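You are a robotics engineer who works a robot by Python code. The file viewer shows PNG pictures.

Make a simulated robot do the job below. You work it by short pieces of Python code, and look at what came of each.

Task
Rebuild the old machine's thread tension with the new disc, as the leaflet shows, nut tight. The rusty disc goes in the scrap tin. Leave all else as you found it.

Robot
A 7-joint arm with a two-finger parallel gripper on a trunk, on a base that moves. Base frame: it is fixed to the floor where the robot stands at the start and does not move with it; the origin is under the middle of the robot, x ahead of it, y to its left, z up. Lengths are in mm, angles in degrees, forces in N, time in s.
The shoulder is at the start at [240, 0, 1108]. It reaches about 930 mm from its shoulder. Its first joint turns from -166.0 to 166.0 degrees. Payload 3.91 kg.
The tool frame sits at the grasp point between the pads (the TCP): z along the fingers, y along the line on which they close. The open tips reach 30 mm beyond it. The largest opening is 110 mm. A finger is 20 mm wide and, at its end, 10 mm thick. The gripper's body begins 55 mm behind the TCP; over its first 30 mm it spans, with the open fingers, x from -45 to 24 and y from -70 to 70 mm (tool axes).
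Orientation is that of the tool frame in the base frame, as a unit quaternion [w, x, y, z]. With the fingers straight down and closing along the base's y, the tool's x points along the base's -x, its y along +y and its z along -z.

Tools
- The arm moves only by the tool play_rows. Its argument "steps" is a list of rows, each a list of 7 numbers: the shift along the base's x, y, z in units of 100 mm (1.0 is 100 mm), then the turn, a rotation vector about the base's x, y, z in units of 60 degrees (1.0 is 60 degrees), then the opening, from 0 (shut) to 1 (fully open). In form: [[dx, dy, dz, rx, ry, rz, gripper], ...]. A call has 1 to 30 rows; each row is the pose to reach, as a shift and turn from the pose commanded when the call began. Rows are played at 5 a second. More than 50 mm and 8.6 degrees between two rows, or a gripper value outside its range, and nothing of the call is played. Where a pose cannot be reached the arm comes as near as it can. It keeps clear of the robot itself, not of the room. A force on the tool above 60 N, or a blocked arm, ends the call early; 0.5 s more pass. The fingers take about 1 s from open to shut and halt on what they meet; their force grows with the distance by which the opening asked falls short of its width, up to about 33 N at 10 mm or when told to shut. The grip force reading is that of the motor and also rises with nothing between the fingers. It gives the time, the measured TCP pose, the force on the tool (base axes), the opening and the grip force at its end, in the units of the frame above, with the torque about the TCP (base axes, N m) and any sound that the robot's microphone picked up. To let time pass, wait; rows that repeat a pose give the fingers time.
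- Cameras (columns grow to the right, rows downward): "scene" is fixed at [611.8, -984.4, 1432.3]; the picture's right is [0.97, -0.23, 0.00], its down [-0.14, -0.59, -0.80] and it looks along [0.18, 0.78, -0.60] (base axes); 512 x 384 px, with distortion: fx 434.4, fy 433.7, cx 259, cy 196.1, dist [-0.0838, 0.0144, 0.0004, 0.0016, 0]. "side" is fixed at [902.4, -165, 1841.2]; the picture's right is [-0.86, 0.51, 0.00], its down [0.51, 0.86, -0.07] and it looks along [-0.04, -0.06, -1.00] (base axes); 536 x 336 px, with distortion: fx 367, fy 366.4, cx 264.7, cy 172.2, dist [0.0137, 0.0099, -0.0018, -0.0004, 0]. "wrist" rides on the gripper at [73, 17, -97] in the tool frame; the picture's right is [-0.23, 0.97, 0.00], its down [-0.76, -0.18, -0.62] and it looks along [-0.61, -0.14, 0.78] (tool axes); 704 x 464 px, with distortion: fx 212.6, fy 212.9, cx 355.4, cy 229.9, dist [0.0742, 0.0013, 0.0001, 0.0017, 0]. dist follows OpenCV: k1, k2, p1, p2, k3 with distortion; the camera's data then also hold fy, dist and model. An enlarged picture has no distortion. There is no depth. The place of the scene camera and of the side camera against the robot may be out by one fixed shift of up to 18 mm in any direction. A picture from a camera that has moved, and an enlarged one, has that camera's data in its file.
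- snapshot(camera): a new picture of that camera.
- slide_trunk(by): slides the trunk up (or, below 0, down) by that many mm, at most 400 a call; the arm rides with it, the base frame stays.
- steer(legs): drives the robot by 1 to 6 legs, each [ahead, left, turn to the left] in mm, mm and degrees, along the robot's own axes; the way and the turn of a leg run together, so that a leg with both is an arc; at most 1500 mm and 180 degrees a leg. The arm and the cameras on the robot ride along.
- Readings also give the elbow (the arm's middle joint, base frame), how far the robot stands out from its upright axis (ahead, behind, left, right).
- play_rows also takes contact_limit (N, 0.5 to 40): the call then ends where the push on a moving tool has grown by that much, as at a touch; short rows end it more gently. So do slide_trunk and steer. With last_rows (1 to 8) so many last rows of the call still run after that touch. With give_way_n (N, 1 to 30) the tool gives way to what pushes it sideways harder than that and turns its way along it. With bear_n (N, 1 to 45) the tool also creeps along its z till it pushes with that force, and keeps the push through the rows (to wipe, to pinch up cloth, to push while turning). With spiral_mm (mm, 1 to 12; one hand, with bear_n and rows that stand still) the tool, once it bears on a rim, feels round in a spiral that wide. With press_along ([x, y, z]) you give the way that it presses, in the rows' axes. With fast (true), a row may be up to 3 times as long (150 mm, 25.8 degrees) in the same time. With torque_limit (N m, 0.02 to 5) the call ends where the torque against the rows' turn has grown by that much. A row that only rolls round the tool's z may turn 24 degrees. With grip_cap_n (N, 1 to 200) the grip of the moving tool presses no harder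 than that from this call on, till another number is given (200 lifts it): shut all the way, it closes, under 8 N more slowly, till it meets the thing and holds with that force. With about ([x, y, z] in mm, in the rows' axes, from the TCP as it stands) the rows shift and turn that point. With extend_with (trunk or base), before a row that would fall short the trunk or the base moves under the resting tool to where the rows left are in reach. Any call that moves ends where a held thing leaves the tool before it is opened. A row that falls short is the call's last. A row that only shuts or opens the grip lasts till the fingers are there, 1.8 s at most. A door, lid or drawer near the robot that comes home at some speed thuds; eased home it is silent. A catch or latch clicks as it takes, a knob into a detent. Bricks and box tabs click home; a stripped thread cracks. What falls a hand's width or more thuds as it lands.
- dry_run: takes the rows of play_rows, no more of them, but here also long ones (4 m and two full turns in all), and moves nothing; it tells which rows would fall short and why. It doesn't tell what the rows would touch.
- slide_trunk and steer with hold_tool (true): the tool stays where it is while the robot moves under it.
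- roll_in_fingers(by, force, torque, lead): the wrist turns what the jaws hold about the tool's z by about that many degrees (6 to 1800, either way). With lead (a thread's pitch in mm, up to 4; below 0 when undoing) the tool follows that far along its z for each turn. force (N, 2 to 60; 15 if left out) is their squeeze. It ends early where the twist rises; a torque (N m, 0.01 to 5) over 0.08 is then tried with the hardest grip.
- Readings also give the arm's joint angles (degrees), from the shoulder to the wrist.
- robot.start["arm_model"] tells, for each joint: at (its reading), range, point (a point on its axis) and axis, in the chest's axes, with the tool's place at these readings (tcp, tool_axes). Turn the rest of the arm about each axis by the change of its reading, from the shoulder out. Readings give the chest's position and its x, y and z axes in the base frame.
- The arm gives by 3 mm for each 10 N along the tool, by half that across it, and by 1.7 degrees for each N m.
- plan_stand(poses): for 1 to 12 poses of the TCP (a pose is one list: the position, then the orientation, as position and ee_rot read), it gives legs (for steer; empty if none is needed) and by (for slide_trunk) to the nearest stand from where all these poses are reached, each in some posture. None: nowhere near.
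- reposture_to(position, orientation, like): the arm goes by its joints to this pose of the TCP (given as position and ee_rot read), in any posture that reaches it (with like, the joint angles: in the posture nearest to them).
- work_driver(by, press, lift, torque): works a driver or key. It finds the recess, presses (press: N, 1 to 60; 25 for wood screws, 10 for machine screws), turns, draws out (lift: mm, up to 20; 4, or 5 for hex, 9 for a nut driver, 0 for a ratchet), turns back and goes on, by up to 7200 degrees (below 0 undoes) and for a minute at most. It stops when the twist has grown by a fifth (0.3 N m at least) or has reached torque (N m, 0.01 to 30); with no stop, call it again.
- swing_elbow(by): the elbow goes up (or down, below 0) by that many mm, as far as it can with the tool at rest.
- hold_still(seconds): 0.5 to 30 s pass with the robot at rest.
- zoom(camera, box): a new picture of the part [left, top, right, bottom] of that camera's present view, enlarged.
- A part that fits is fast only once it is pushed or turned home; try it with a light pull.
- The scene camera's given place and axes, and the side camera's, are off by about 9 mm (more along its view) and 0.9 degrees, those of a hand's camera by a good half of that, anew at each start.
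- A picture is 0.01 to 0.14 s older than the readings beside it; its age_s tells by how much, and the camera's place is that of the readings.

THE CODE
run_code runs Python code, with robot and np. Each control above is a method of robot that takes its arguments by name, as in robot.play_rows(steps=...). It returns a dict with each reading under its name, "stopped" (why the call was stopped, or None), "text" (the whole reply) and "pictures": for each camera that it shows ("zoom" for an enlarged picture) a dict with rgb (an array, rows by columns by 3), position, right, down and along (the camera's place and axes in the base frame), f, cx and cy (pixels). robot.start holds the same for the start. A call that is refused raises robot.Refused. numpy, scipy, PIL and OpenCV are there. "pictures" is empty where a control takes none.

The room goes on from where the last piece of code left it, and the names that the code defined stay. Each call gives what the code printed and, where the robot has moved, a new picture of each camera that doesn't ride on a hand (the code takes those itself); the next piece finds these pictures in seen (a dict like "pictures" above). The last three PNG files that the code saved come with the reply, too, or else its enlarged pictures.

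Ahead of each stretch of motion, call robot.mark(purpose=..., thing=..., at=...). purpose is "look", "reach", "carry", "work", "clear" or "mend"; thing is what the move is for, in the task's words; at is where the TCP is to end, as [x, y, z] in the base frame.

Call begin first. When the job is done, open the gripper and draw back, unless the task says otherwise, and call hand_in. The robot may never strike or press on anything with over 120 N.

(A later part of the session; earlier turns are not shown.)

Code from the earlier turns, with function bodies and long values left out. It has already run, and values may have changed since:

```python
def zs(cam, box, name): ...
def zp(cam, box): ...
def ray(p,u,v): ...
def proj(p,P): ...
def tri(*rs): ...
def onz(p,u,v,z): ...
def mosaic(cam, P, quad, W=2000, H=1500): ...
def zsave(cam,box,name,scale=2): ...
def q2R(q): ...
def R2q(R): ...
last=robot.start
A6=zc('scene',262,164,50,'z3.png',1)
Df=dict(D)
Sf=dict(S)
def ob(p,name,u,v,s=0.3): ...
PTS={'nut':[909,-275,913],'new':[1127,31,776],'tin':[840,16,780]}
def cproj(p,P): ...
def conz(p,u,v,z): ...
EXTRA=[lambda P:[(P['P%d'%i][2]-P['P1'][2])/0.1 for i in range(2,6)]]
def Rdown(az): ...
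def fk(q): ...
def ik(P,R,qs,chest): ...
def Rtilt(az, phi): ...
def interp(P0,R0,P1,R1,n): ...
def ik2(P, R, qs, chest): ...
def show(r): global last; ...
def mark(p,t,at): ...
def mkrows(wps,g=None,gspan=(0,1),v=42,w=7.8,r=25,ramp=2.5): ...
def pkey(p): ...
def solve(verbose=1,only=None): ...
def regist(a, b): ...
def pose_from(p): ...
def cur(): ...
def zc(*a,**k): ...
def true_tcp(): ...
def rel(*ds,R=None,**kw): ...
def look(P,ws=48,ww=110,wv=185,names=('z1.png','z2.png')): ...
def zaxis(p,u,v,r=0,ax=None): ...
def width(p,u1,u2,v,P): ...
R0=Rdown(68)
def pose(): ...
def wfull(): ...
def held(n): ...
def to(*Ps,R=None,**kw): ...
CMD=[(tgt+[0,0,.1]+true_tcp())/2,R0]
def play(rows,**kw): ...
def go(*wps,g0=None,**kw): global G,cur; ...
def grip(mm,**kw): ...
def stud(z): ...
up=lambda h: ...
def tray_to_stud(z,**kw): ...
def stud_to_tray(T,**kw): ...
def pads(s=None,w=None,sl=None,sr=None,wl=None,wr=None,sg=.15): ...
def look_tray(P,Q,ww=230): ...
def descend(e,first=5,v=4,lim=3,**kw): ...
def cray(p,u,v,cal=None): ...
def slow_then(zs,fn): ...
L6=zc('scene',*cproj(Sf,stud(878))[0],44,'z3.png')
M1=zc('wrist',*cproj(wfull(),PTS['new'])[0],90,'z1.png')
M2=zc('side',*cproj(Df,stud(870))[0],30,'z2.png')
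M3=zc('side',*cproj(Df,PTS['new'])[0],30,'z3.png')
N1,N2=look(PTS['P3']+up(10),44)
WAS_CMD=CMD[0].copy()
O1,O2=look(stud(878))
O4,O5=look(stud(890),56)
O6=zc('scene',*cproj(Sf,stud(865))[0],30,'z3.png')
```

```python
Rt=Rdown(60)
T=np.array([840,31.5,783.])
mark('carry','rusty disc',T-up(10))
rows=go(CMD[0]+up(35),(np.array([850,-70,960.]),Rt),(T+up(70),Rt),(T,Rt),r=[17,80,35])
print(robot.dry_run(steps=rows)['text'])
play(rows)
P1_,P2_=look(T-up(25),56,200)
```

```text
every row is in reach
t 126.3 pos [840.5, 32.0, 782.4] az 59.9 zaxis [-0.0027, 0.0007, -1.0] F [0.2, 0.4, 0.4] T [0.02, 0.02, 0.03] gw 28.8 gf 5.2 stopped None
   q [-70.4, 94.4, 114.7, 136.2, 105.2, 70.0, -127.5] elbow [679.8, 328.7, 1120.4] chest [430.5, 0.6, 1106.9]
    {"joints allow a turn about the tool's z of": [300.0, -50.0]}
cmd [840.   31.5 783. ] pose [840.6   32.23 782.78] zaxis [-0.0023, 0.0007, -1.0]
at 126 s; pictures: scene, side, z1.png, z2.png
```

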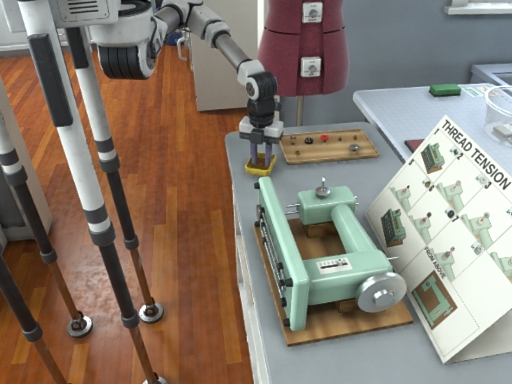

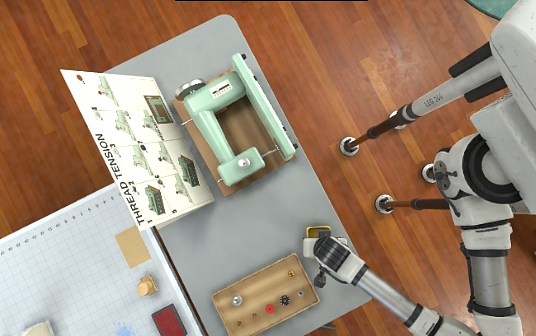

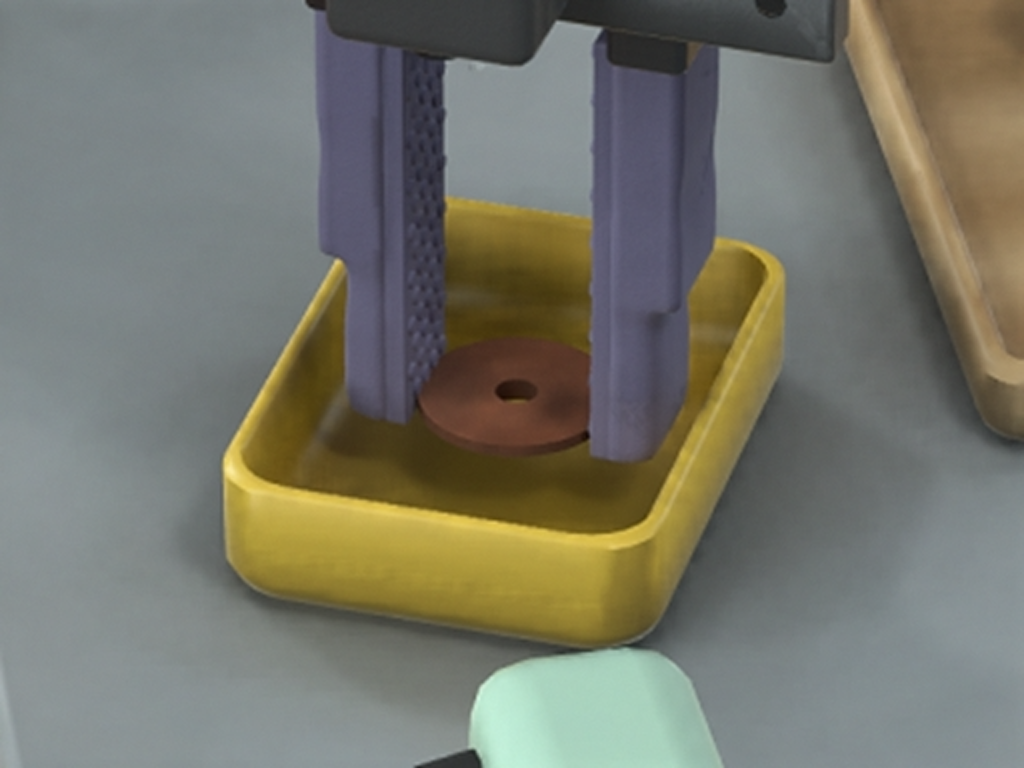

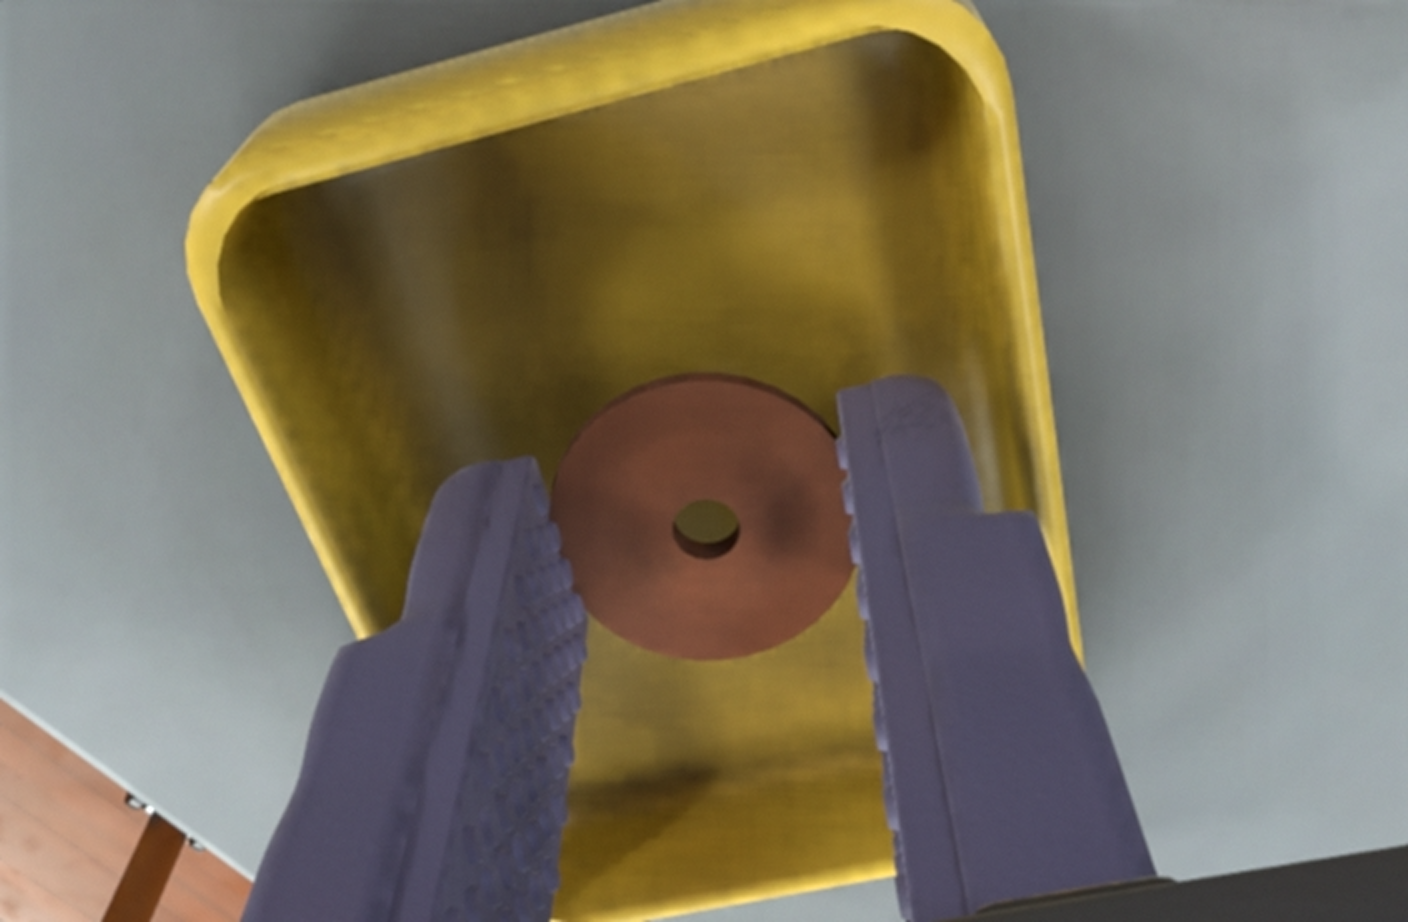

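```python
mark('carry','rusty disc',T-up(9))
c0=CMD[0].copy()
play(go(CMD[0]-up(9),v=4,ramp=1.5),contact_limit=2.5)
CMD[0]=(cur()[0]+np.array(last['position']))/2
mark('clear','rusty disc',CMD[0])
grip(36)
tgt=PTS['new']+up(26.9)
mark('reach','new disc',tgt)
play(go(CMD[0]+up(70),tgt+up(55),tgt,r=[35,27],g=40,gspan=(.3,.4)))
Q1,Q2=look(PTS['new']+up(5),44)
Q3=zc('scene',262,164,50,'z3.png',1)
```

```text
t 128.1 pos [840.6, 31.9, 775.0] az 67.8 zaxis [-0.0022, 0.0033, -1.0] F [0.5, 0.9, 0.6] T [0.03, 0.01, -0.01] gw 28.8 gf 5.6 stopped stopped in row 4: the force on the tool changed by as much as was asked; the commanded pose now lies on the row's line, as far along as the tool got
   q [-70.5, 92.7, 115.5, 135.6, 106.8, 70.6, -135.2] elbow [681.9, 327.7, 1109.3] chest [430.4, 0.6, 1107.0]
    {"joints allow a turn about the tool's z of": [310.0, -40.0], 'stopped in row 4': "the force on the tool changed by as much as was asked; the commanded pose now lies on the row's line, as far along as the tool got"}
cmd [840.93  31.94 774.88] pose [840.93  31.94 774.88] zaxis [-0.0013, 0.0029, -1.0]
t 128.7 pos [840.5, 31.9, 775.0] az 67.8 zaxis [-0.0022, 0.0033, -1.0] F [-0.5, 0.3, -1.1] T [-0.02, 0.02, -0.02] gw 36.3 gf 0.0 stopped None
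   q [-70.5, 92.7, 115.5, 135.6, 106.8, 70.6, -135.2] elbow [681.9, 327.7, 1109.3] chest [430.4, 0.6, 1106.9]
    {'mean force': [-0.29, 0.62, 0.53], "joints allow a turn about the tool's z of": [310.0, -40.0]}
cmd [840.77  31.92 774.94] pose [840.93  31.95 774.87] zaxis [-0.0013, 0.003, -1.0]
t 131.5 pos [1131.8, 52.1, 785.1] az 75.9 zaxis [-0.004, 0.0019, -1.0] F [0.2, 0.1, -0.4] T [0.0, -0.01, -0.02] gw 40.5 gf 0.1 stopped None
   q [-41.7, 87.6, 105.2, 74.9, 88.4, 74.8, -109.1] elbow [821.8, 212.2, 1085.2] chest [430.5, 0.5, 1106.9]
    {"joints allow a turn about the tool's z of": [280.0, -60.0]}
cmd [1131.3    52.09  785.34] pose [1130.93   51.92  784.51] zaxis [-0.0008, 0.0002, -1.0]
at 132 s; pictures: scene, side, z1.png, z2.png, z3.png
```

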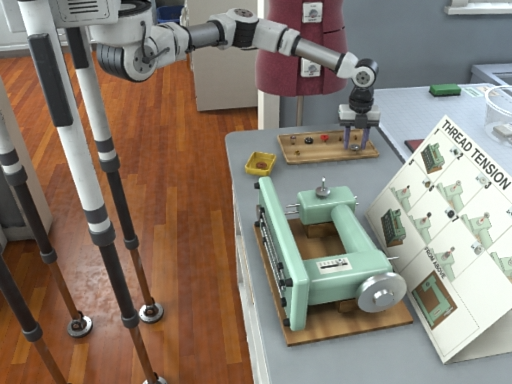

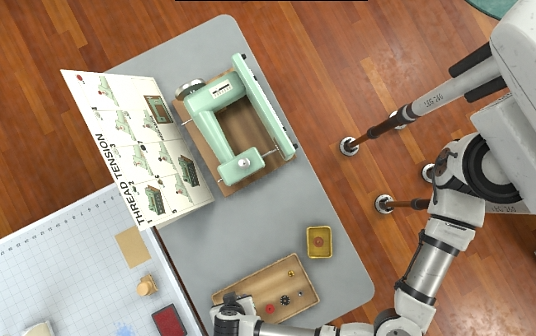

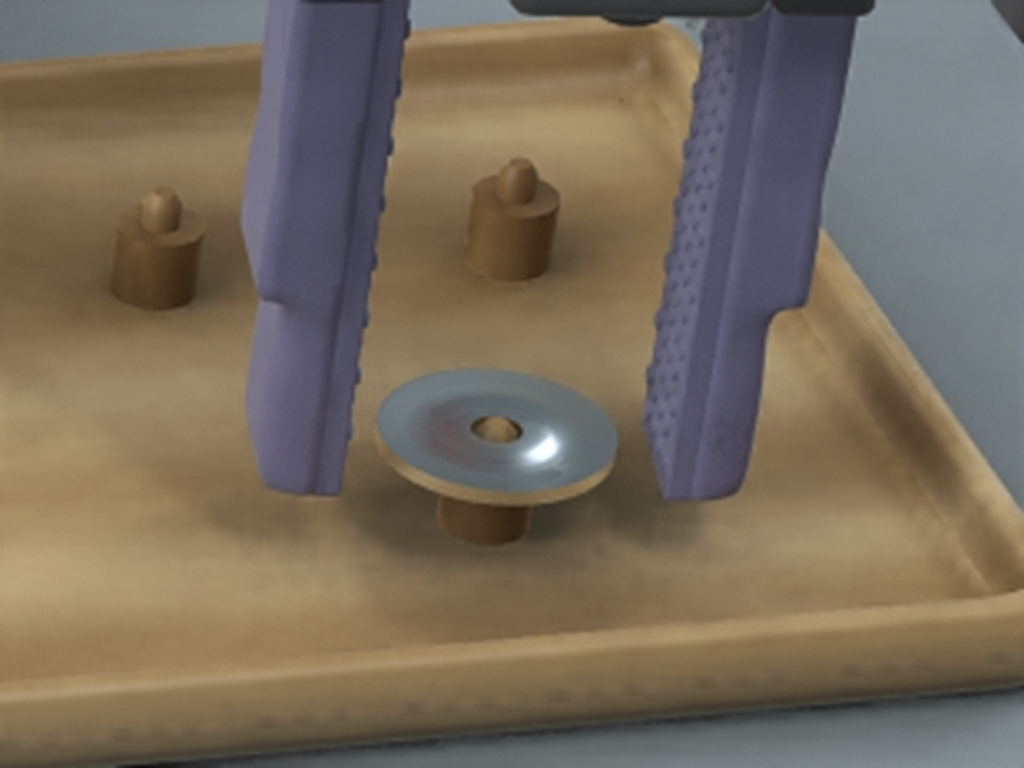

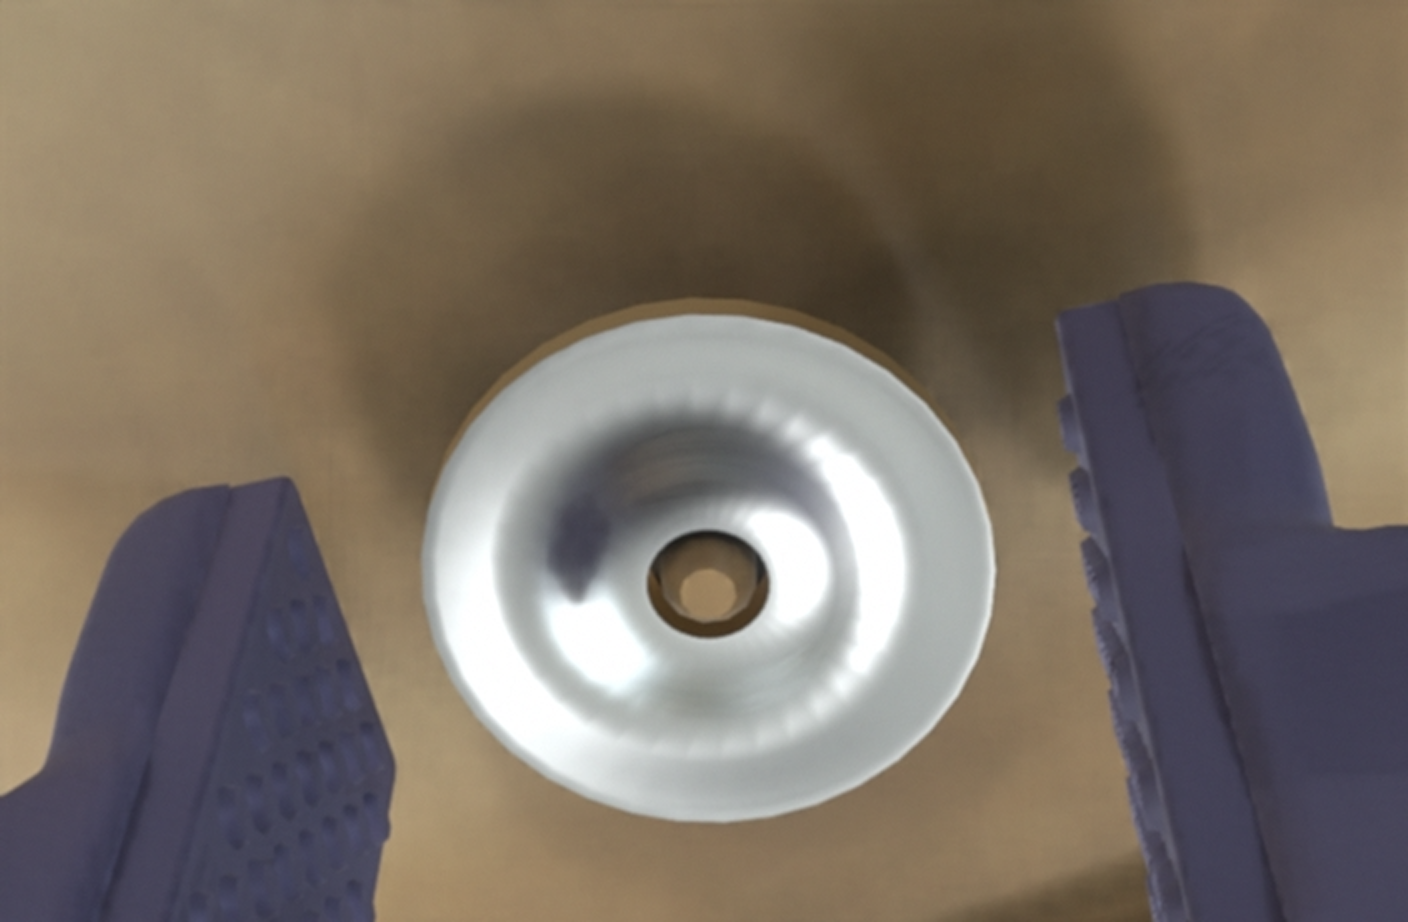

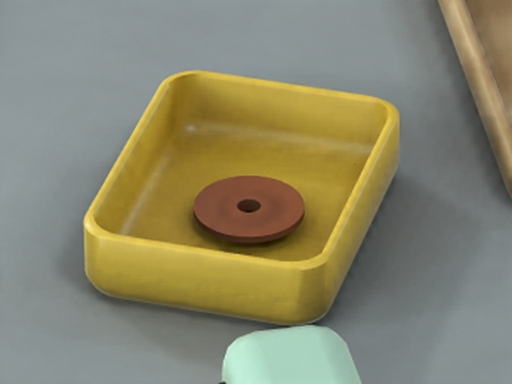

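```python
CMD[1]=Rdown(75.9)
pads(Q1,Q2,(339,496),(664,501),(290,475),(1055,313),sg=.25);ob(Q2,'new',708,584,.1)
PTS['low']=stud(866);pads(O4,O5,(408,235),(672,258),(397,453),(944,335));ob(O5,'low',712,192,.15);ob(O6,'low',529,373,.15)
solve(only=['new','low','tip']);t=cur()[1].inv().apply(PTS['new']-true_tcp());print(true_tcp(),t)
assert abs(t[1])<0.8 and abs(t[0])<1.5 and 25.8<t[2]<27.8
CMD[0]=(CMD[0]+true_tcp())/2
mark('reach','new disc',CMD[0])
grip(0,grip_cap_n=8)
assert 27<last['grip_width']<32
mark('carry','new disc',stud(896.5))
play(slow_then([2,7,14],lambda:tray_to_stud(937)))
R1,R2=look(stud(893),50,130,170)
```

```text
4 wrist ('pad', -1, 1) [-0.01 -0.3 ]
cost 58.1
new [1131.27   52.12  758.48] [0.22 0.24 0.4 ]
tip [ 910.45 -268.84  900.46] [0.14 0.16 0.34]
low [ 910.6  -269.35  865.97] [0.24 0.44 0.49]
[ 910.66 -269.28  947.62   28.8 ] [ 0.06 -0.34 -0.42  0.01  0.03  0.02 -0.35]
[1131.01   51.77  784.3 ] [ 0.4   0.19 25.82]
t 132.9 pos [1131.6, 52.3, 785.0] az 75.9 zaxis [-0.004, 0.0019, -1.0] F [-1.0, -0.1, 0.9] T [-0.05, 0.03, 0.0] gw 30.1 gf 5.0 stopped None
   q [-41.7, 87.6, 105.2, 74.9, 88.4, 74.8, -109.2] elbow [820.2, 214.7, 1083.9] chest [430.4, 0.6, 1107.0]
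    {'mean force': [-0.08, 0.25, 0.08], "joints allow a turn about the tool's z of": [280.0, -60.0]}
cmd [1131.15   51.93  784.82] pose [1130.76   52.12  784.5 ] zaxis [-0.0005, 0.0002, -1.0]
t 137.0 pos [909.8, -269.4, 936.6] az 68.0 zaxis [-0.0017, -0.0011, -1.0] F [-0.5, -0.1, 0.5] T [0.01, 0.03, -0.03] gw 30.1 gf 5.5 stopped None
   q [-20.0, 103.9, 94.5, 110.8, 78.4, 81.2, -157.3] elbow [876.5, 87.6, 1189.5] chest [430.4, 0.6, 1107.5]
    {"joints allow a turn about the tool's z of": [330.0, -20.0]}
cmd [ 910.47 -268.83  937.  ] pose [ 910.8  -269.39  937.26] zaxis [-0.0009, 0.0029, -1.0]
at 137 s; pictures: scene, side, z1.png, z2.png
```

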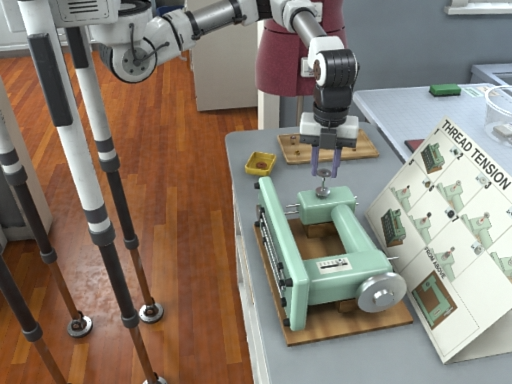

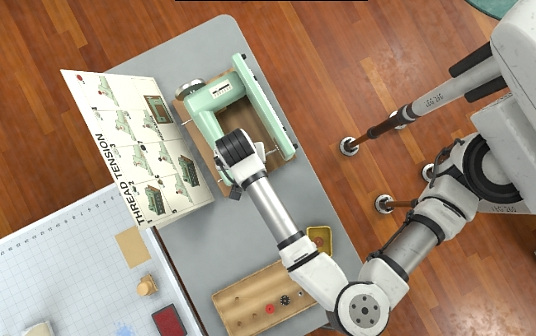

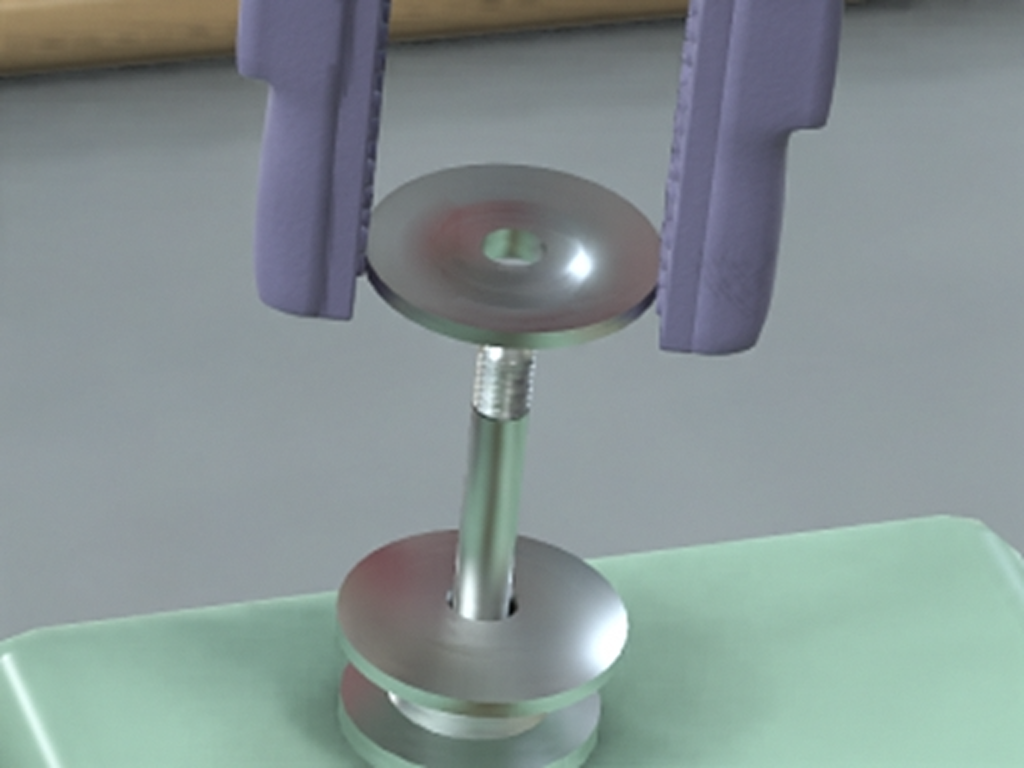

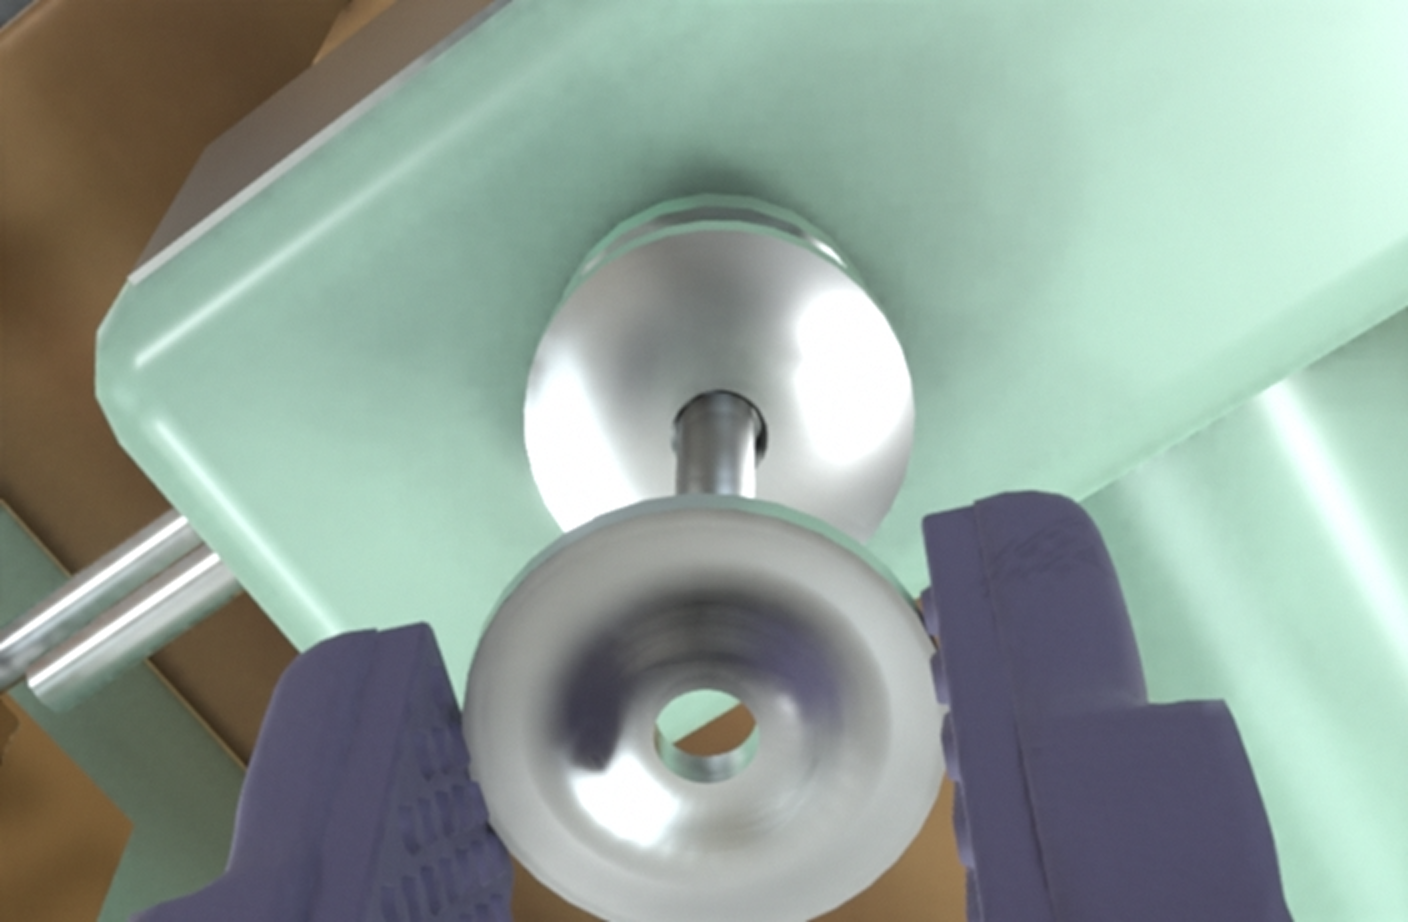

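```python
PTS['T_new']=np.array([0,0,26.])
pads(R1,R2,(351,321),(660,350),(428,621),(922,517));ob(R1,'T_new',513.5,246,.15);ob(R2,'T_new',707.5,736,.1);ob(R2,'low',719.5,436,.15);ob(R1,'low',482.5,602,.2)
EXTRA.append(lambda P:(P['low'][:2]-P['tip'][:2])/0.25)
solve(only=['T_new','low','tip'])
e=np.array([*PTS['tip'][:2],PTS['rust'][2]+0.3])-held('T_new');print(true_tcp(),e)
assert np.abs(e[:2]).max()<2
mark('carry','new disc',CMD[0]+e)
c0=CMD[0].copy()
descend(e,first=3,v=4.5,lim=3)
R3,R4=look(stud(878))
```

```text
4 wrist ('pad', -1, 1) [ 0.  -0.3]
cost 62.0
tip [ 910.51 -268.87  900.45] [0.14 0.15 0.34]
low [ 910.75 -268.97  865.63] [0.17 0.22 0.38]
T_new [ 0.13  0.05 25.55] [0.12 0.09 0.35]
[ 910.8  -269.39  937.26   30.1 ] [-0.86  0.09  0.37 -0.01  0.03 -0.    0.01]
[ 909.95 -269.31  937.63] [  0.49   0.27 -42.33]
t 139.6 pos [909.5, -269.0, 895.1] az 68.0 zaxis [-0.0017, -0.0011, -1.0] F [0.9, 0.2, 0.5] T [0.0, 0.0, -0.03] gw 30.1 gf 5.7 stopped None
   q [-19.3, 101.0, 98.9, 111.0, 82.6, 78.0, -158.0] elbow [877.3, 85.1, 1172.2] chest [430.4, 0.6, 1107.6]
    {"joints allow a turn about the tool's z of": [330.0, -20.0]}
cmd [ 910.96 -268.56  894.67] pose [ 910.75 -268.01  895.82] zaxis [-0.0025, 0.003, -1.0]
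at 140 s; pictures: scene, side, z1.png, z2.png
```

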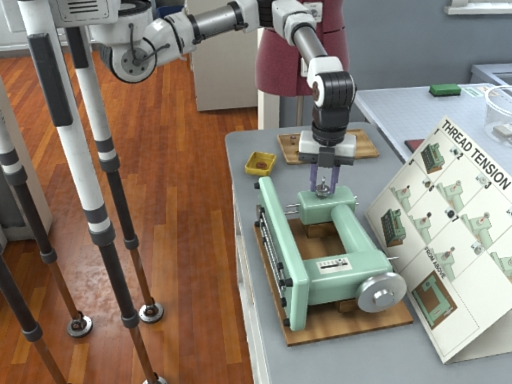

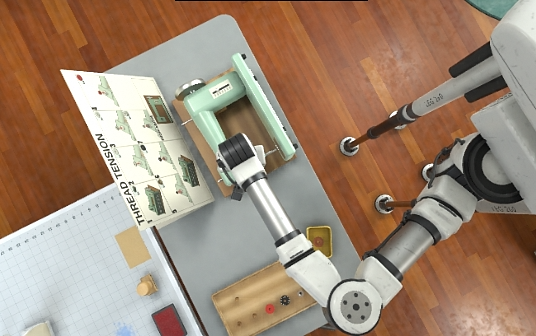

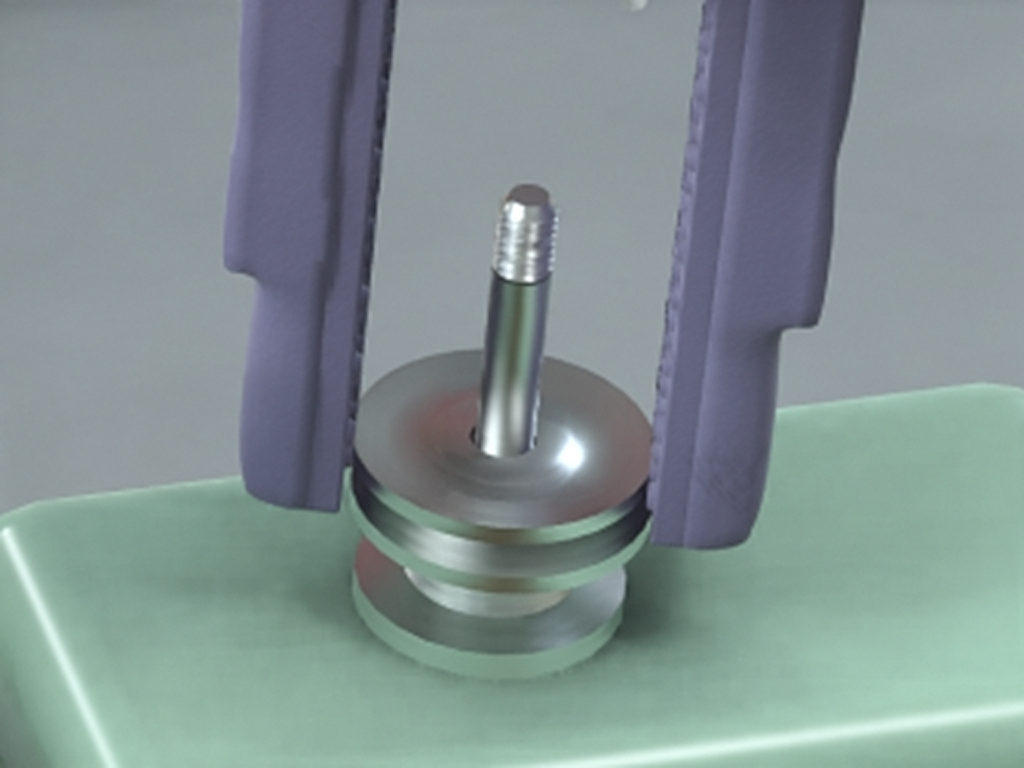

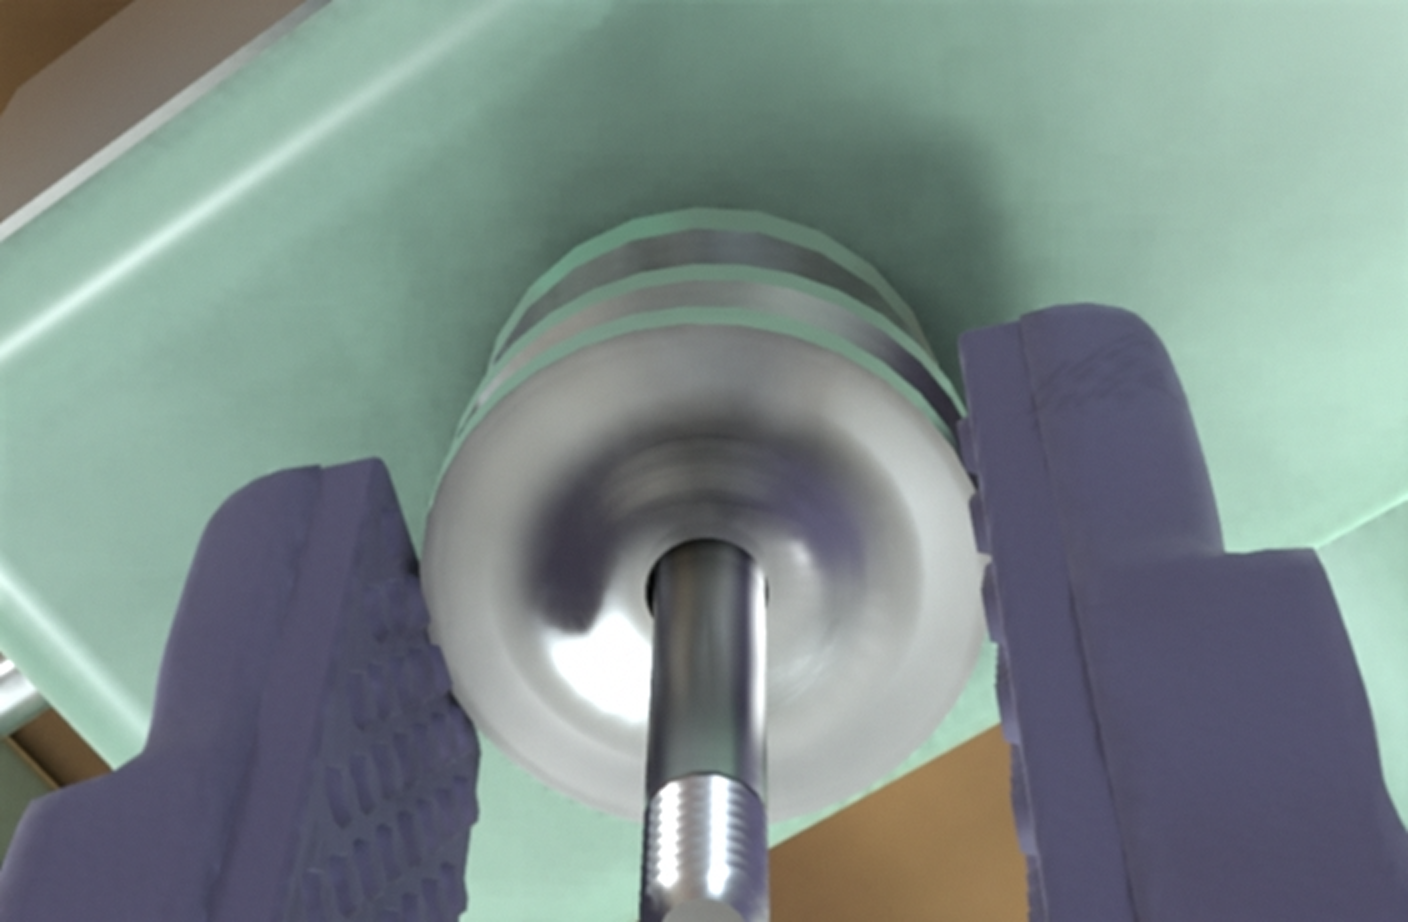

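```python
CMD[0]=np.array([910.55,-268.9,895.3])
mark('clear','new disc',CMD[0])
grip(38)
tgt=WAS_CMD+[0.2,0.5,0]
mark('reach','red washer',tgt)
play(stud_to_tray(tgt))
S1,S2=look(PTS['P3']+up(10),44)
S3=zc('scene',*cproj(Sf,stud(878))[0],44,'z3.png')
```

```text
t 140.4 pos [909.4, -269.0, 895.1] az 68.0 zaxis [-0.0017, -0.0011, -1.0] F [0.2, -0.4, -0.5] T [-0.01, -0.03, -0.01] gw 37.8 gf 0.0 stopped None
   q [-19.3, 101.1, 98.9, 111.0, 82.6, 78.0, -158.0] elbow [877.3, 85.1, 1172.2] chest [430.4, 0.6, 1107.5]
    {'mean force': [-0.45, -0.02, 0.05], "joints allow a turn about the tool's z of": [330.0, -20.0]}
cmd [ 910.55 -268.9   895.3 ] pose [ 910.73 -267.99  895.82] zaxis [-0.0026, 0.0032, -1.0]
t 144.3 pos [1059.9, 122.6, 787.9] az 68.0 zaxis [-0.0028, 0.0005, -1.0] F [0.1, -0.3, 0.6] T [-0.02, -0.01, 0.01] gw 37.8 gf 0.0 stopped None
   q [-57.5, 88.6, 105.5, 90.8, 91.8, 74.7, -101.6] elbow [751.6, 283.9, 1088.5] chest [430.4, 0.6, 1106.8]
    {"joints allow a turn about the tool's z of": [270.0, -70.0]}
cmd [1060.71  121.47  787.56] pose [1060.29  122.91  787.47] zaxis [-0.002, 0.0036, -1.0]
at 144 s; pictures: scene, side, z1.png, z2.png, z3.png
```

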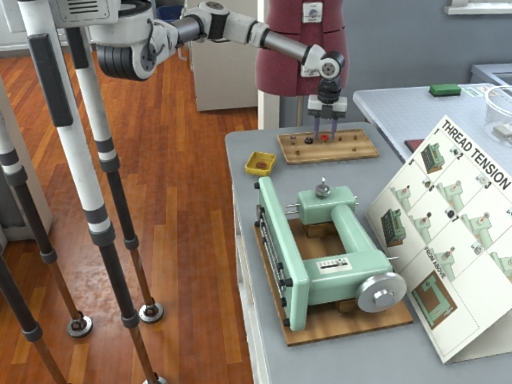

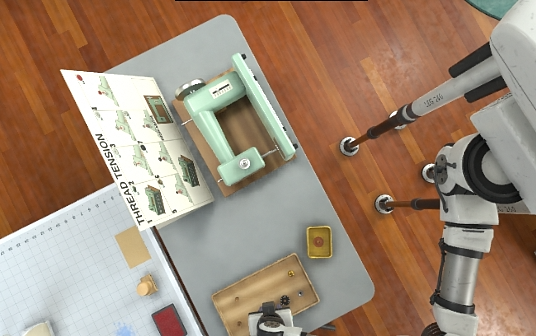

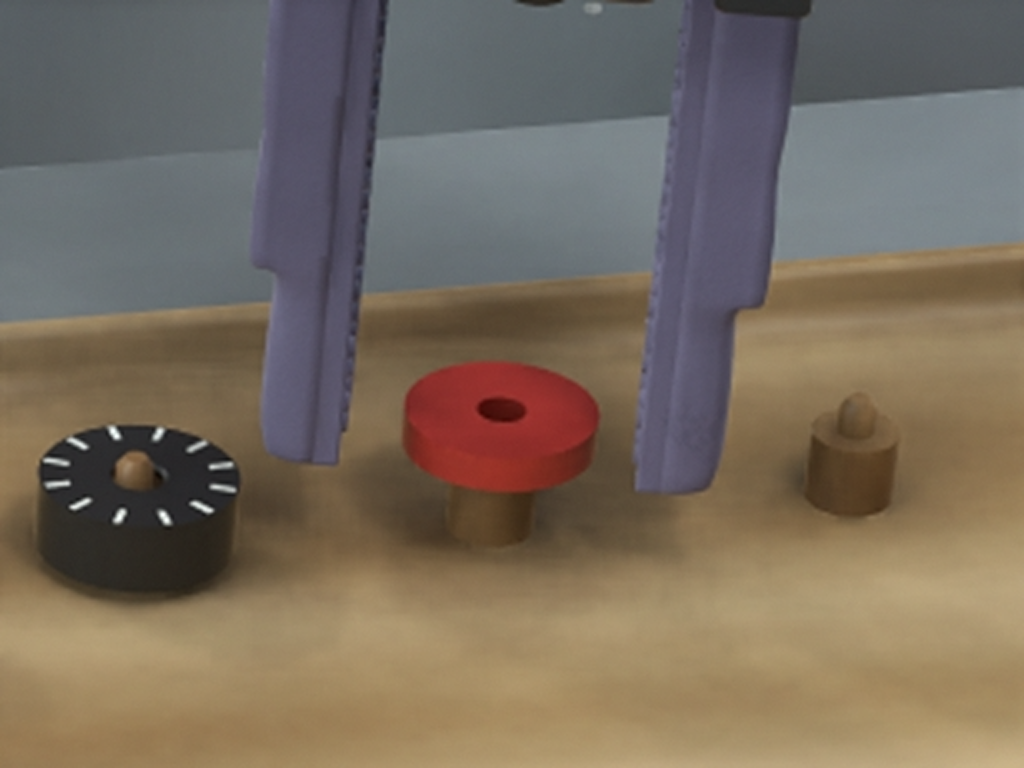

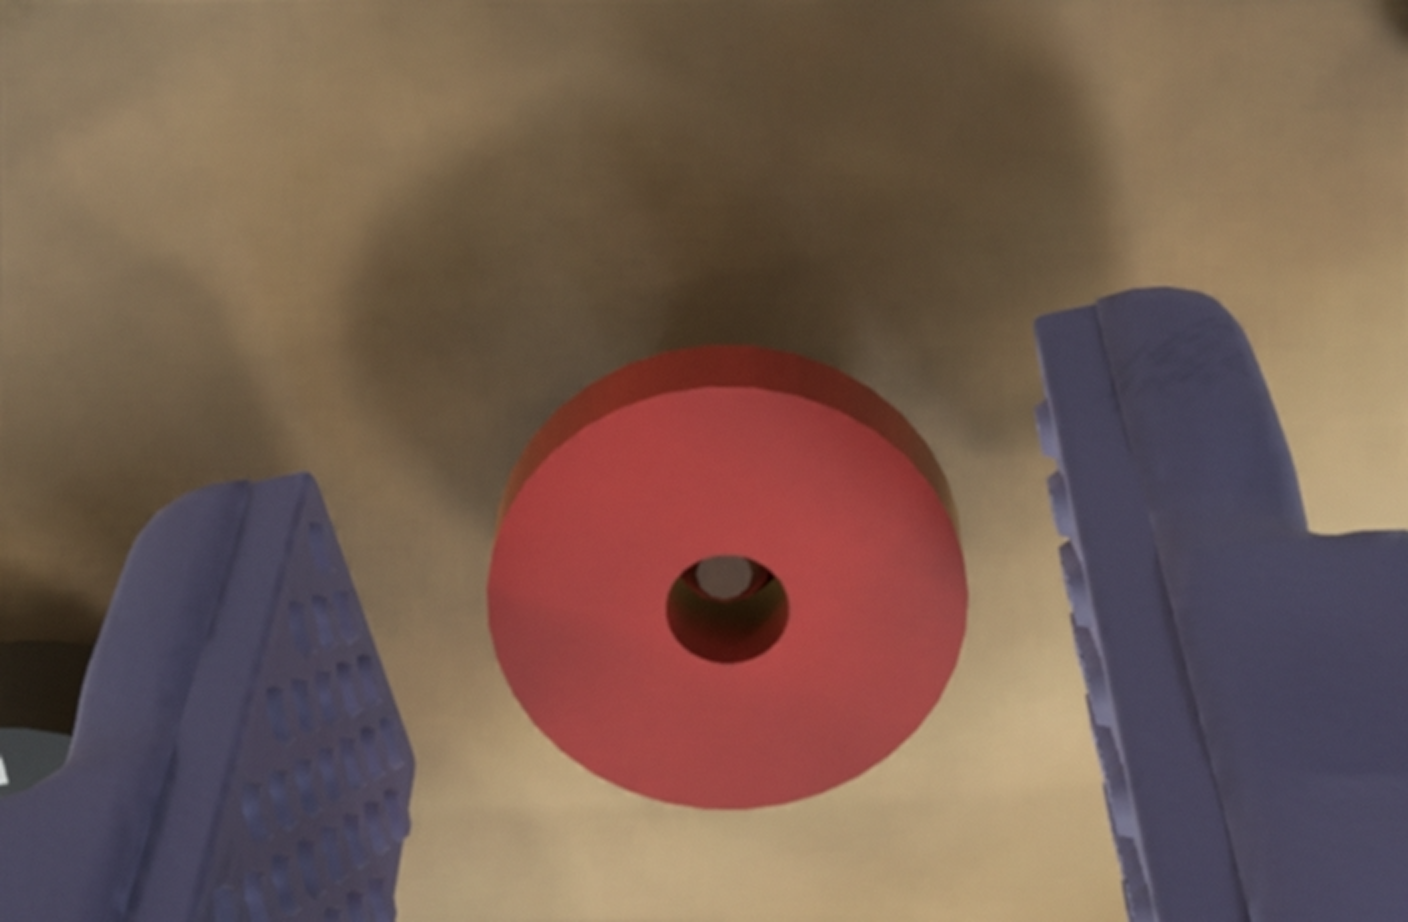

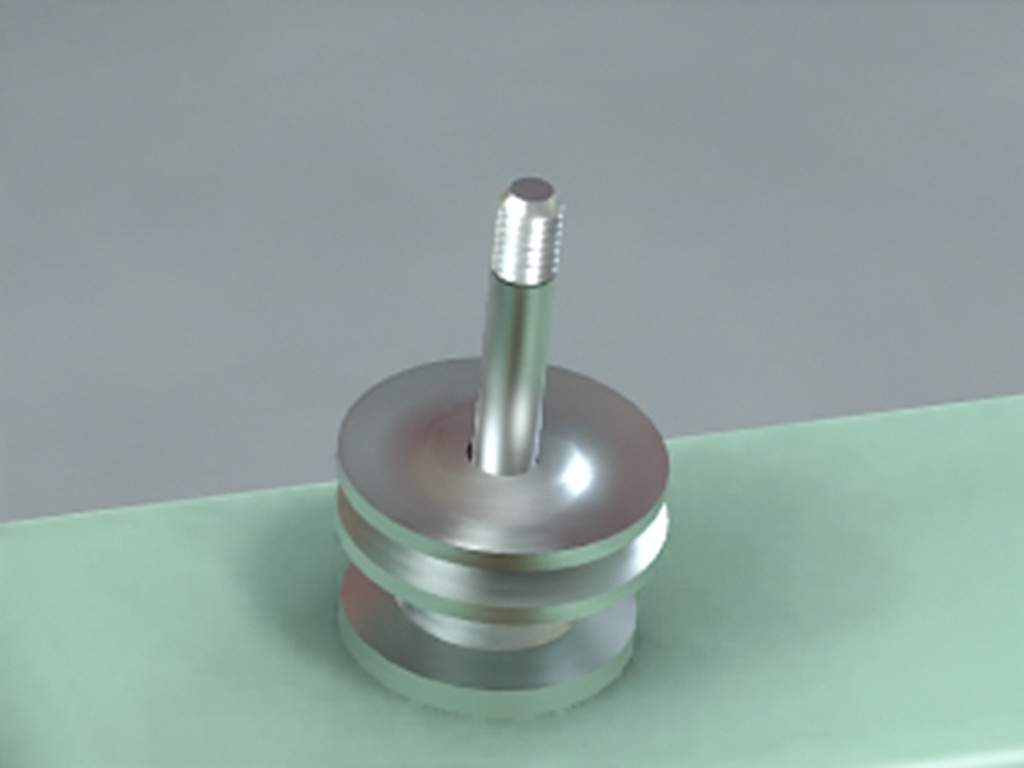

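```python
pads(S1,S2,(337,465),(636,491),(311,470),(1033,318),sg=.2);ob(S2,'pin3',724.5,575,.1)
solve(only=['P3']);e=PTS['P3']-true_tcp();print(true_tcp(),e)
mark('reach','red washer',CMD[0]+[e[0],e[1],0])
d=[e[0]/100,e[1]/100,0,0,0,0]
play([d+[30/110],d+[0]],grip_cap_n=8)
assert 22.5<last['grip_width']<27
CMD[0]=np.array([PTS['P3'][0],PTS['P3'][1],787.5])
mark('carry','red washer',stud(903))
play(slow_then([2,7,14],lambda:tray_to_stud(940)))
T1,T2=look(stud(895),50,130,175)
```

```text
4 wrist ('pad', -1, 1) [-0.   -0.29]
cost 63.1
P3 [1060.83  122.06  754.55] [0.18 0.19 0.36]
[1060.29  122.91  787.47   37.8 ] [-0.21 -0.39 -0.43 -0.    0.01 -0.01  0.18]
[1060.08  122.53  787.04] [  0.75  -0.46 -32.49]
t 145.8 pos [1061.2, 122.8, 786.6] az 68.0 zaxis [-0.0028, 0.0005, -1.0] F [-0.6, -0.5, 0.0] T [-0.02, 0.0, 0.02] gw 23.7 gf 9.6 stopped None
   q [-57.4, 88.6, 105.5, 90.6, 91.7, 74.7, -101.6] elbow [751.6, 283.9, 1088.5] chest [430.4, 0.6, 1106.8]
    {"joints allow a turn about the tool's z of": [270.0, -70.0]}
cmd [1061.45  121.01  787.56] pose [1060.49  121.24  786.88] zaxis [-0.0021, 0.0019, -1.0]
t 150.1 pos [910.2, -269.5, 938.4] az 68.0 zaxis [-0.0028, 0.0005, -1.0] F [-0.4, -0.8, 0.2] T [-0.01, 0.0, -0.01] gw 23.7 gf 9.5 stopped None
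   q [-19.9, 104.7, 94.7, 110.6, 77.6, 80.8, -157.0] elbow [871.0, 86.9, 1193.8] chest [430.9, -0.2, 1106.1]
    {"joints allow a turn about the tool's z of": [330.0, -20.0]}
cmd [ 910.53 -268.86  940.  ] pose [ 909.31 -269.39  939.57] zaxis [-0.0034, 0.0029, -1.0]
at 150 s; pictures: scene, side, z1.png, z2.png
```

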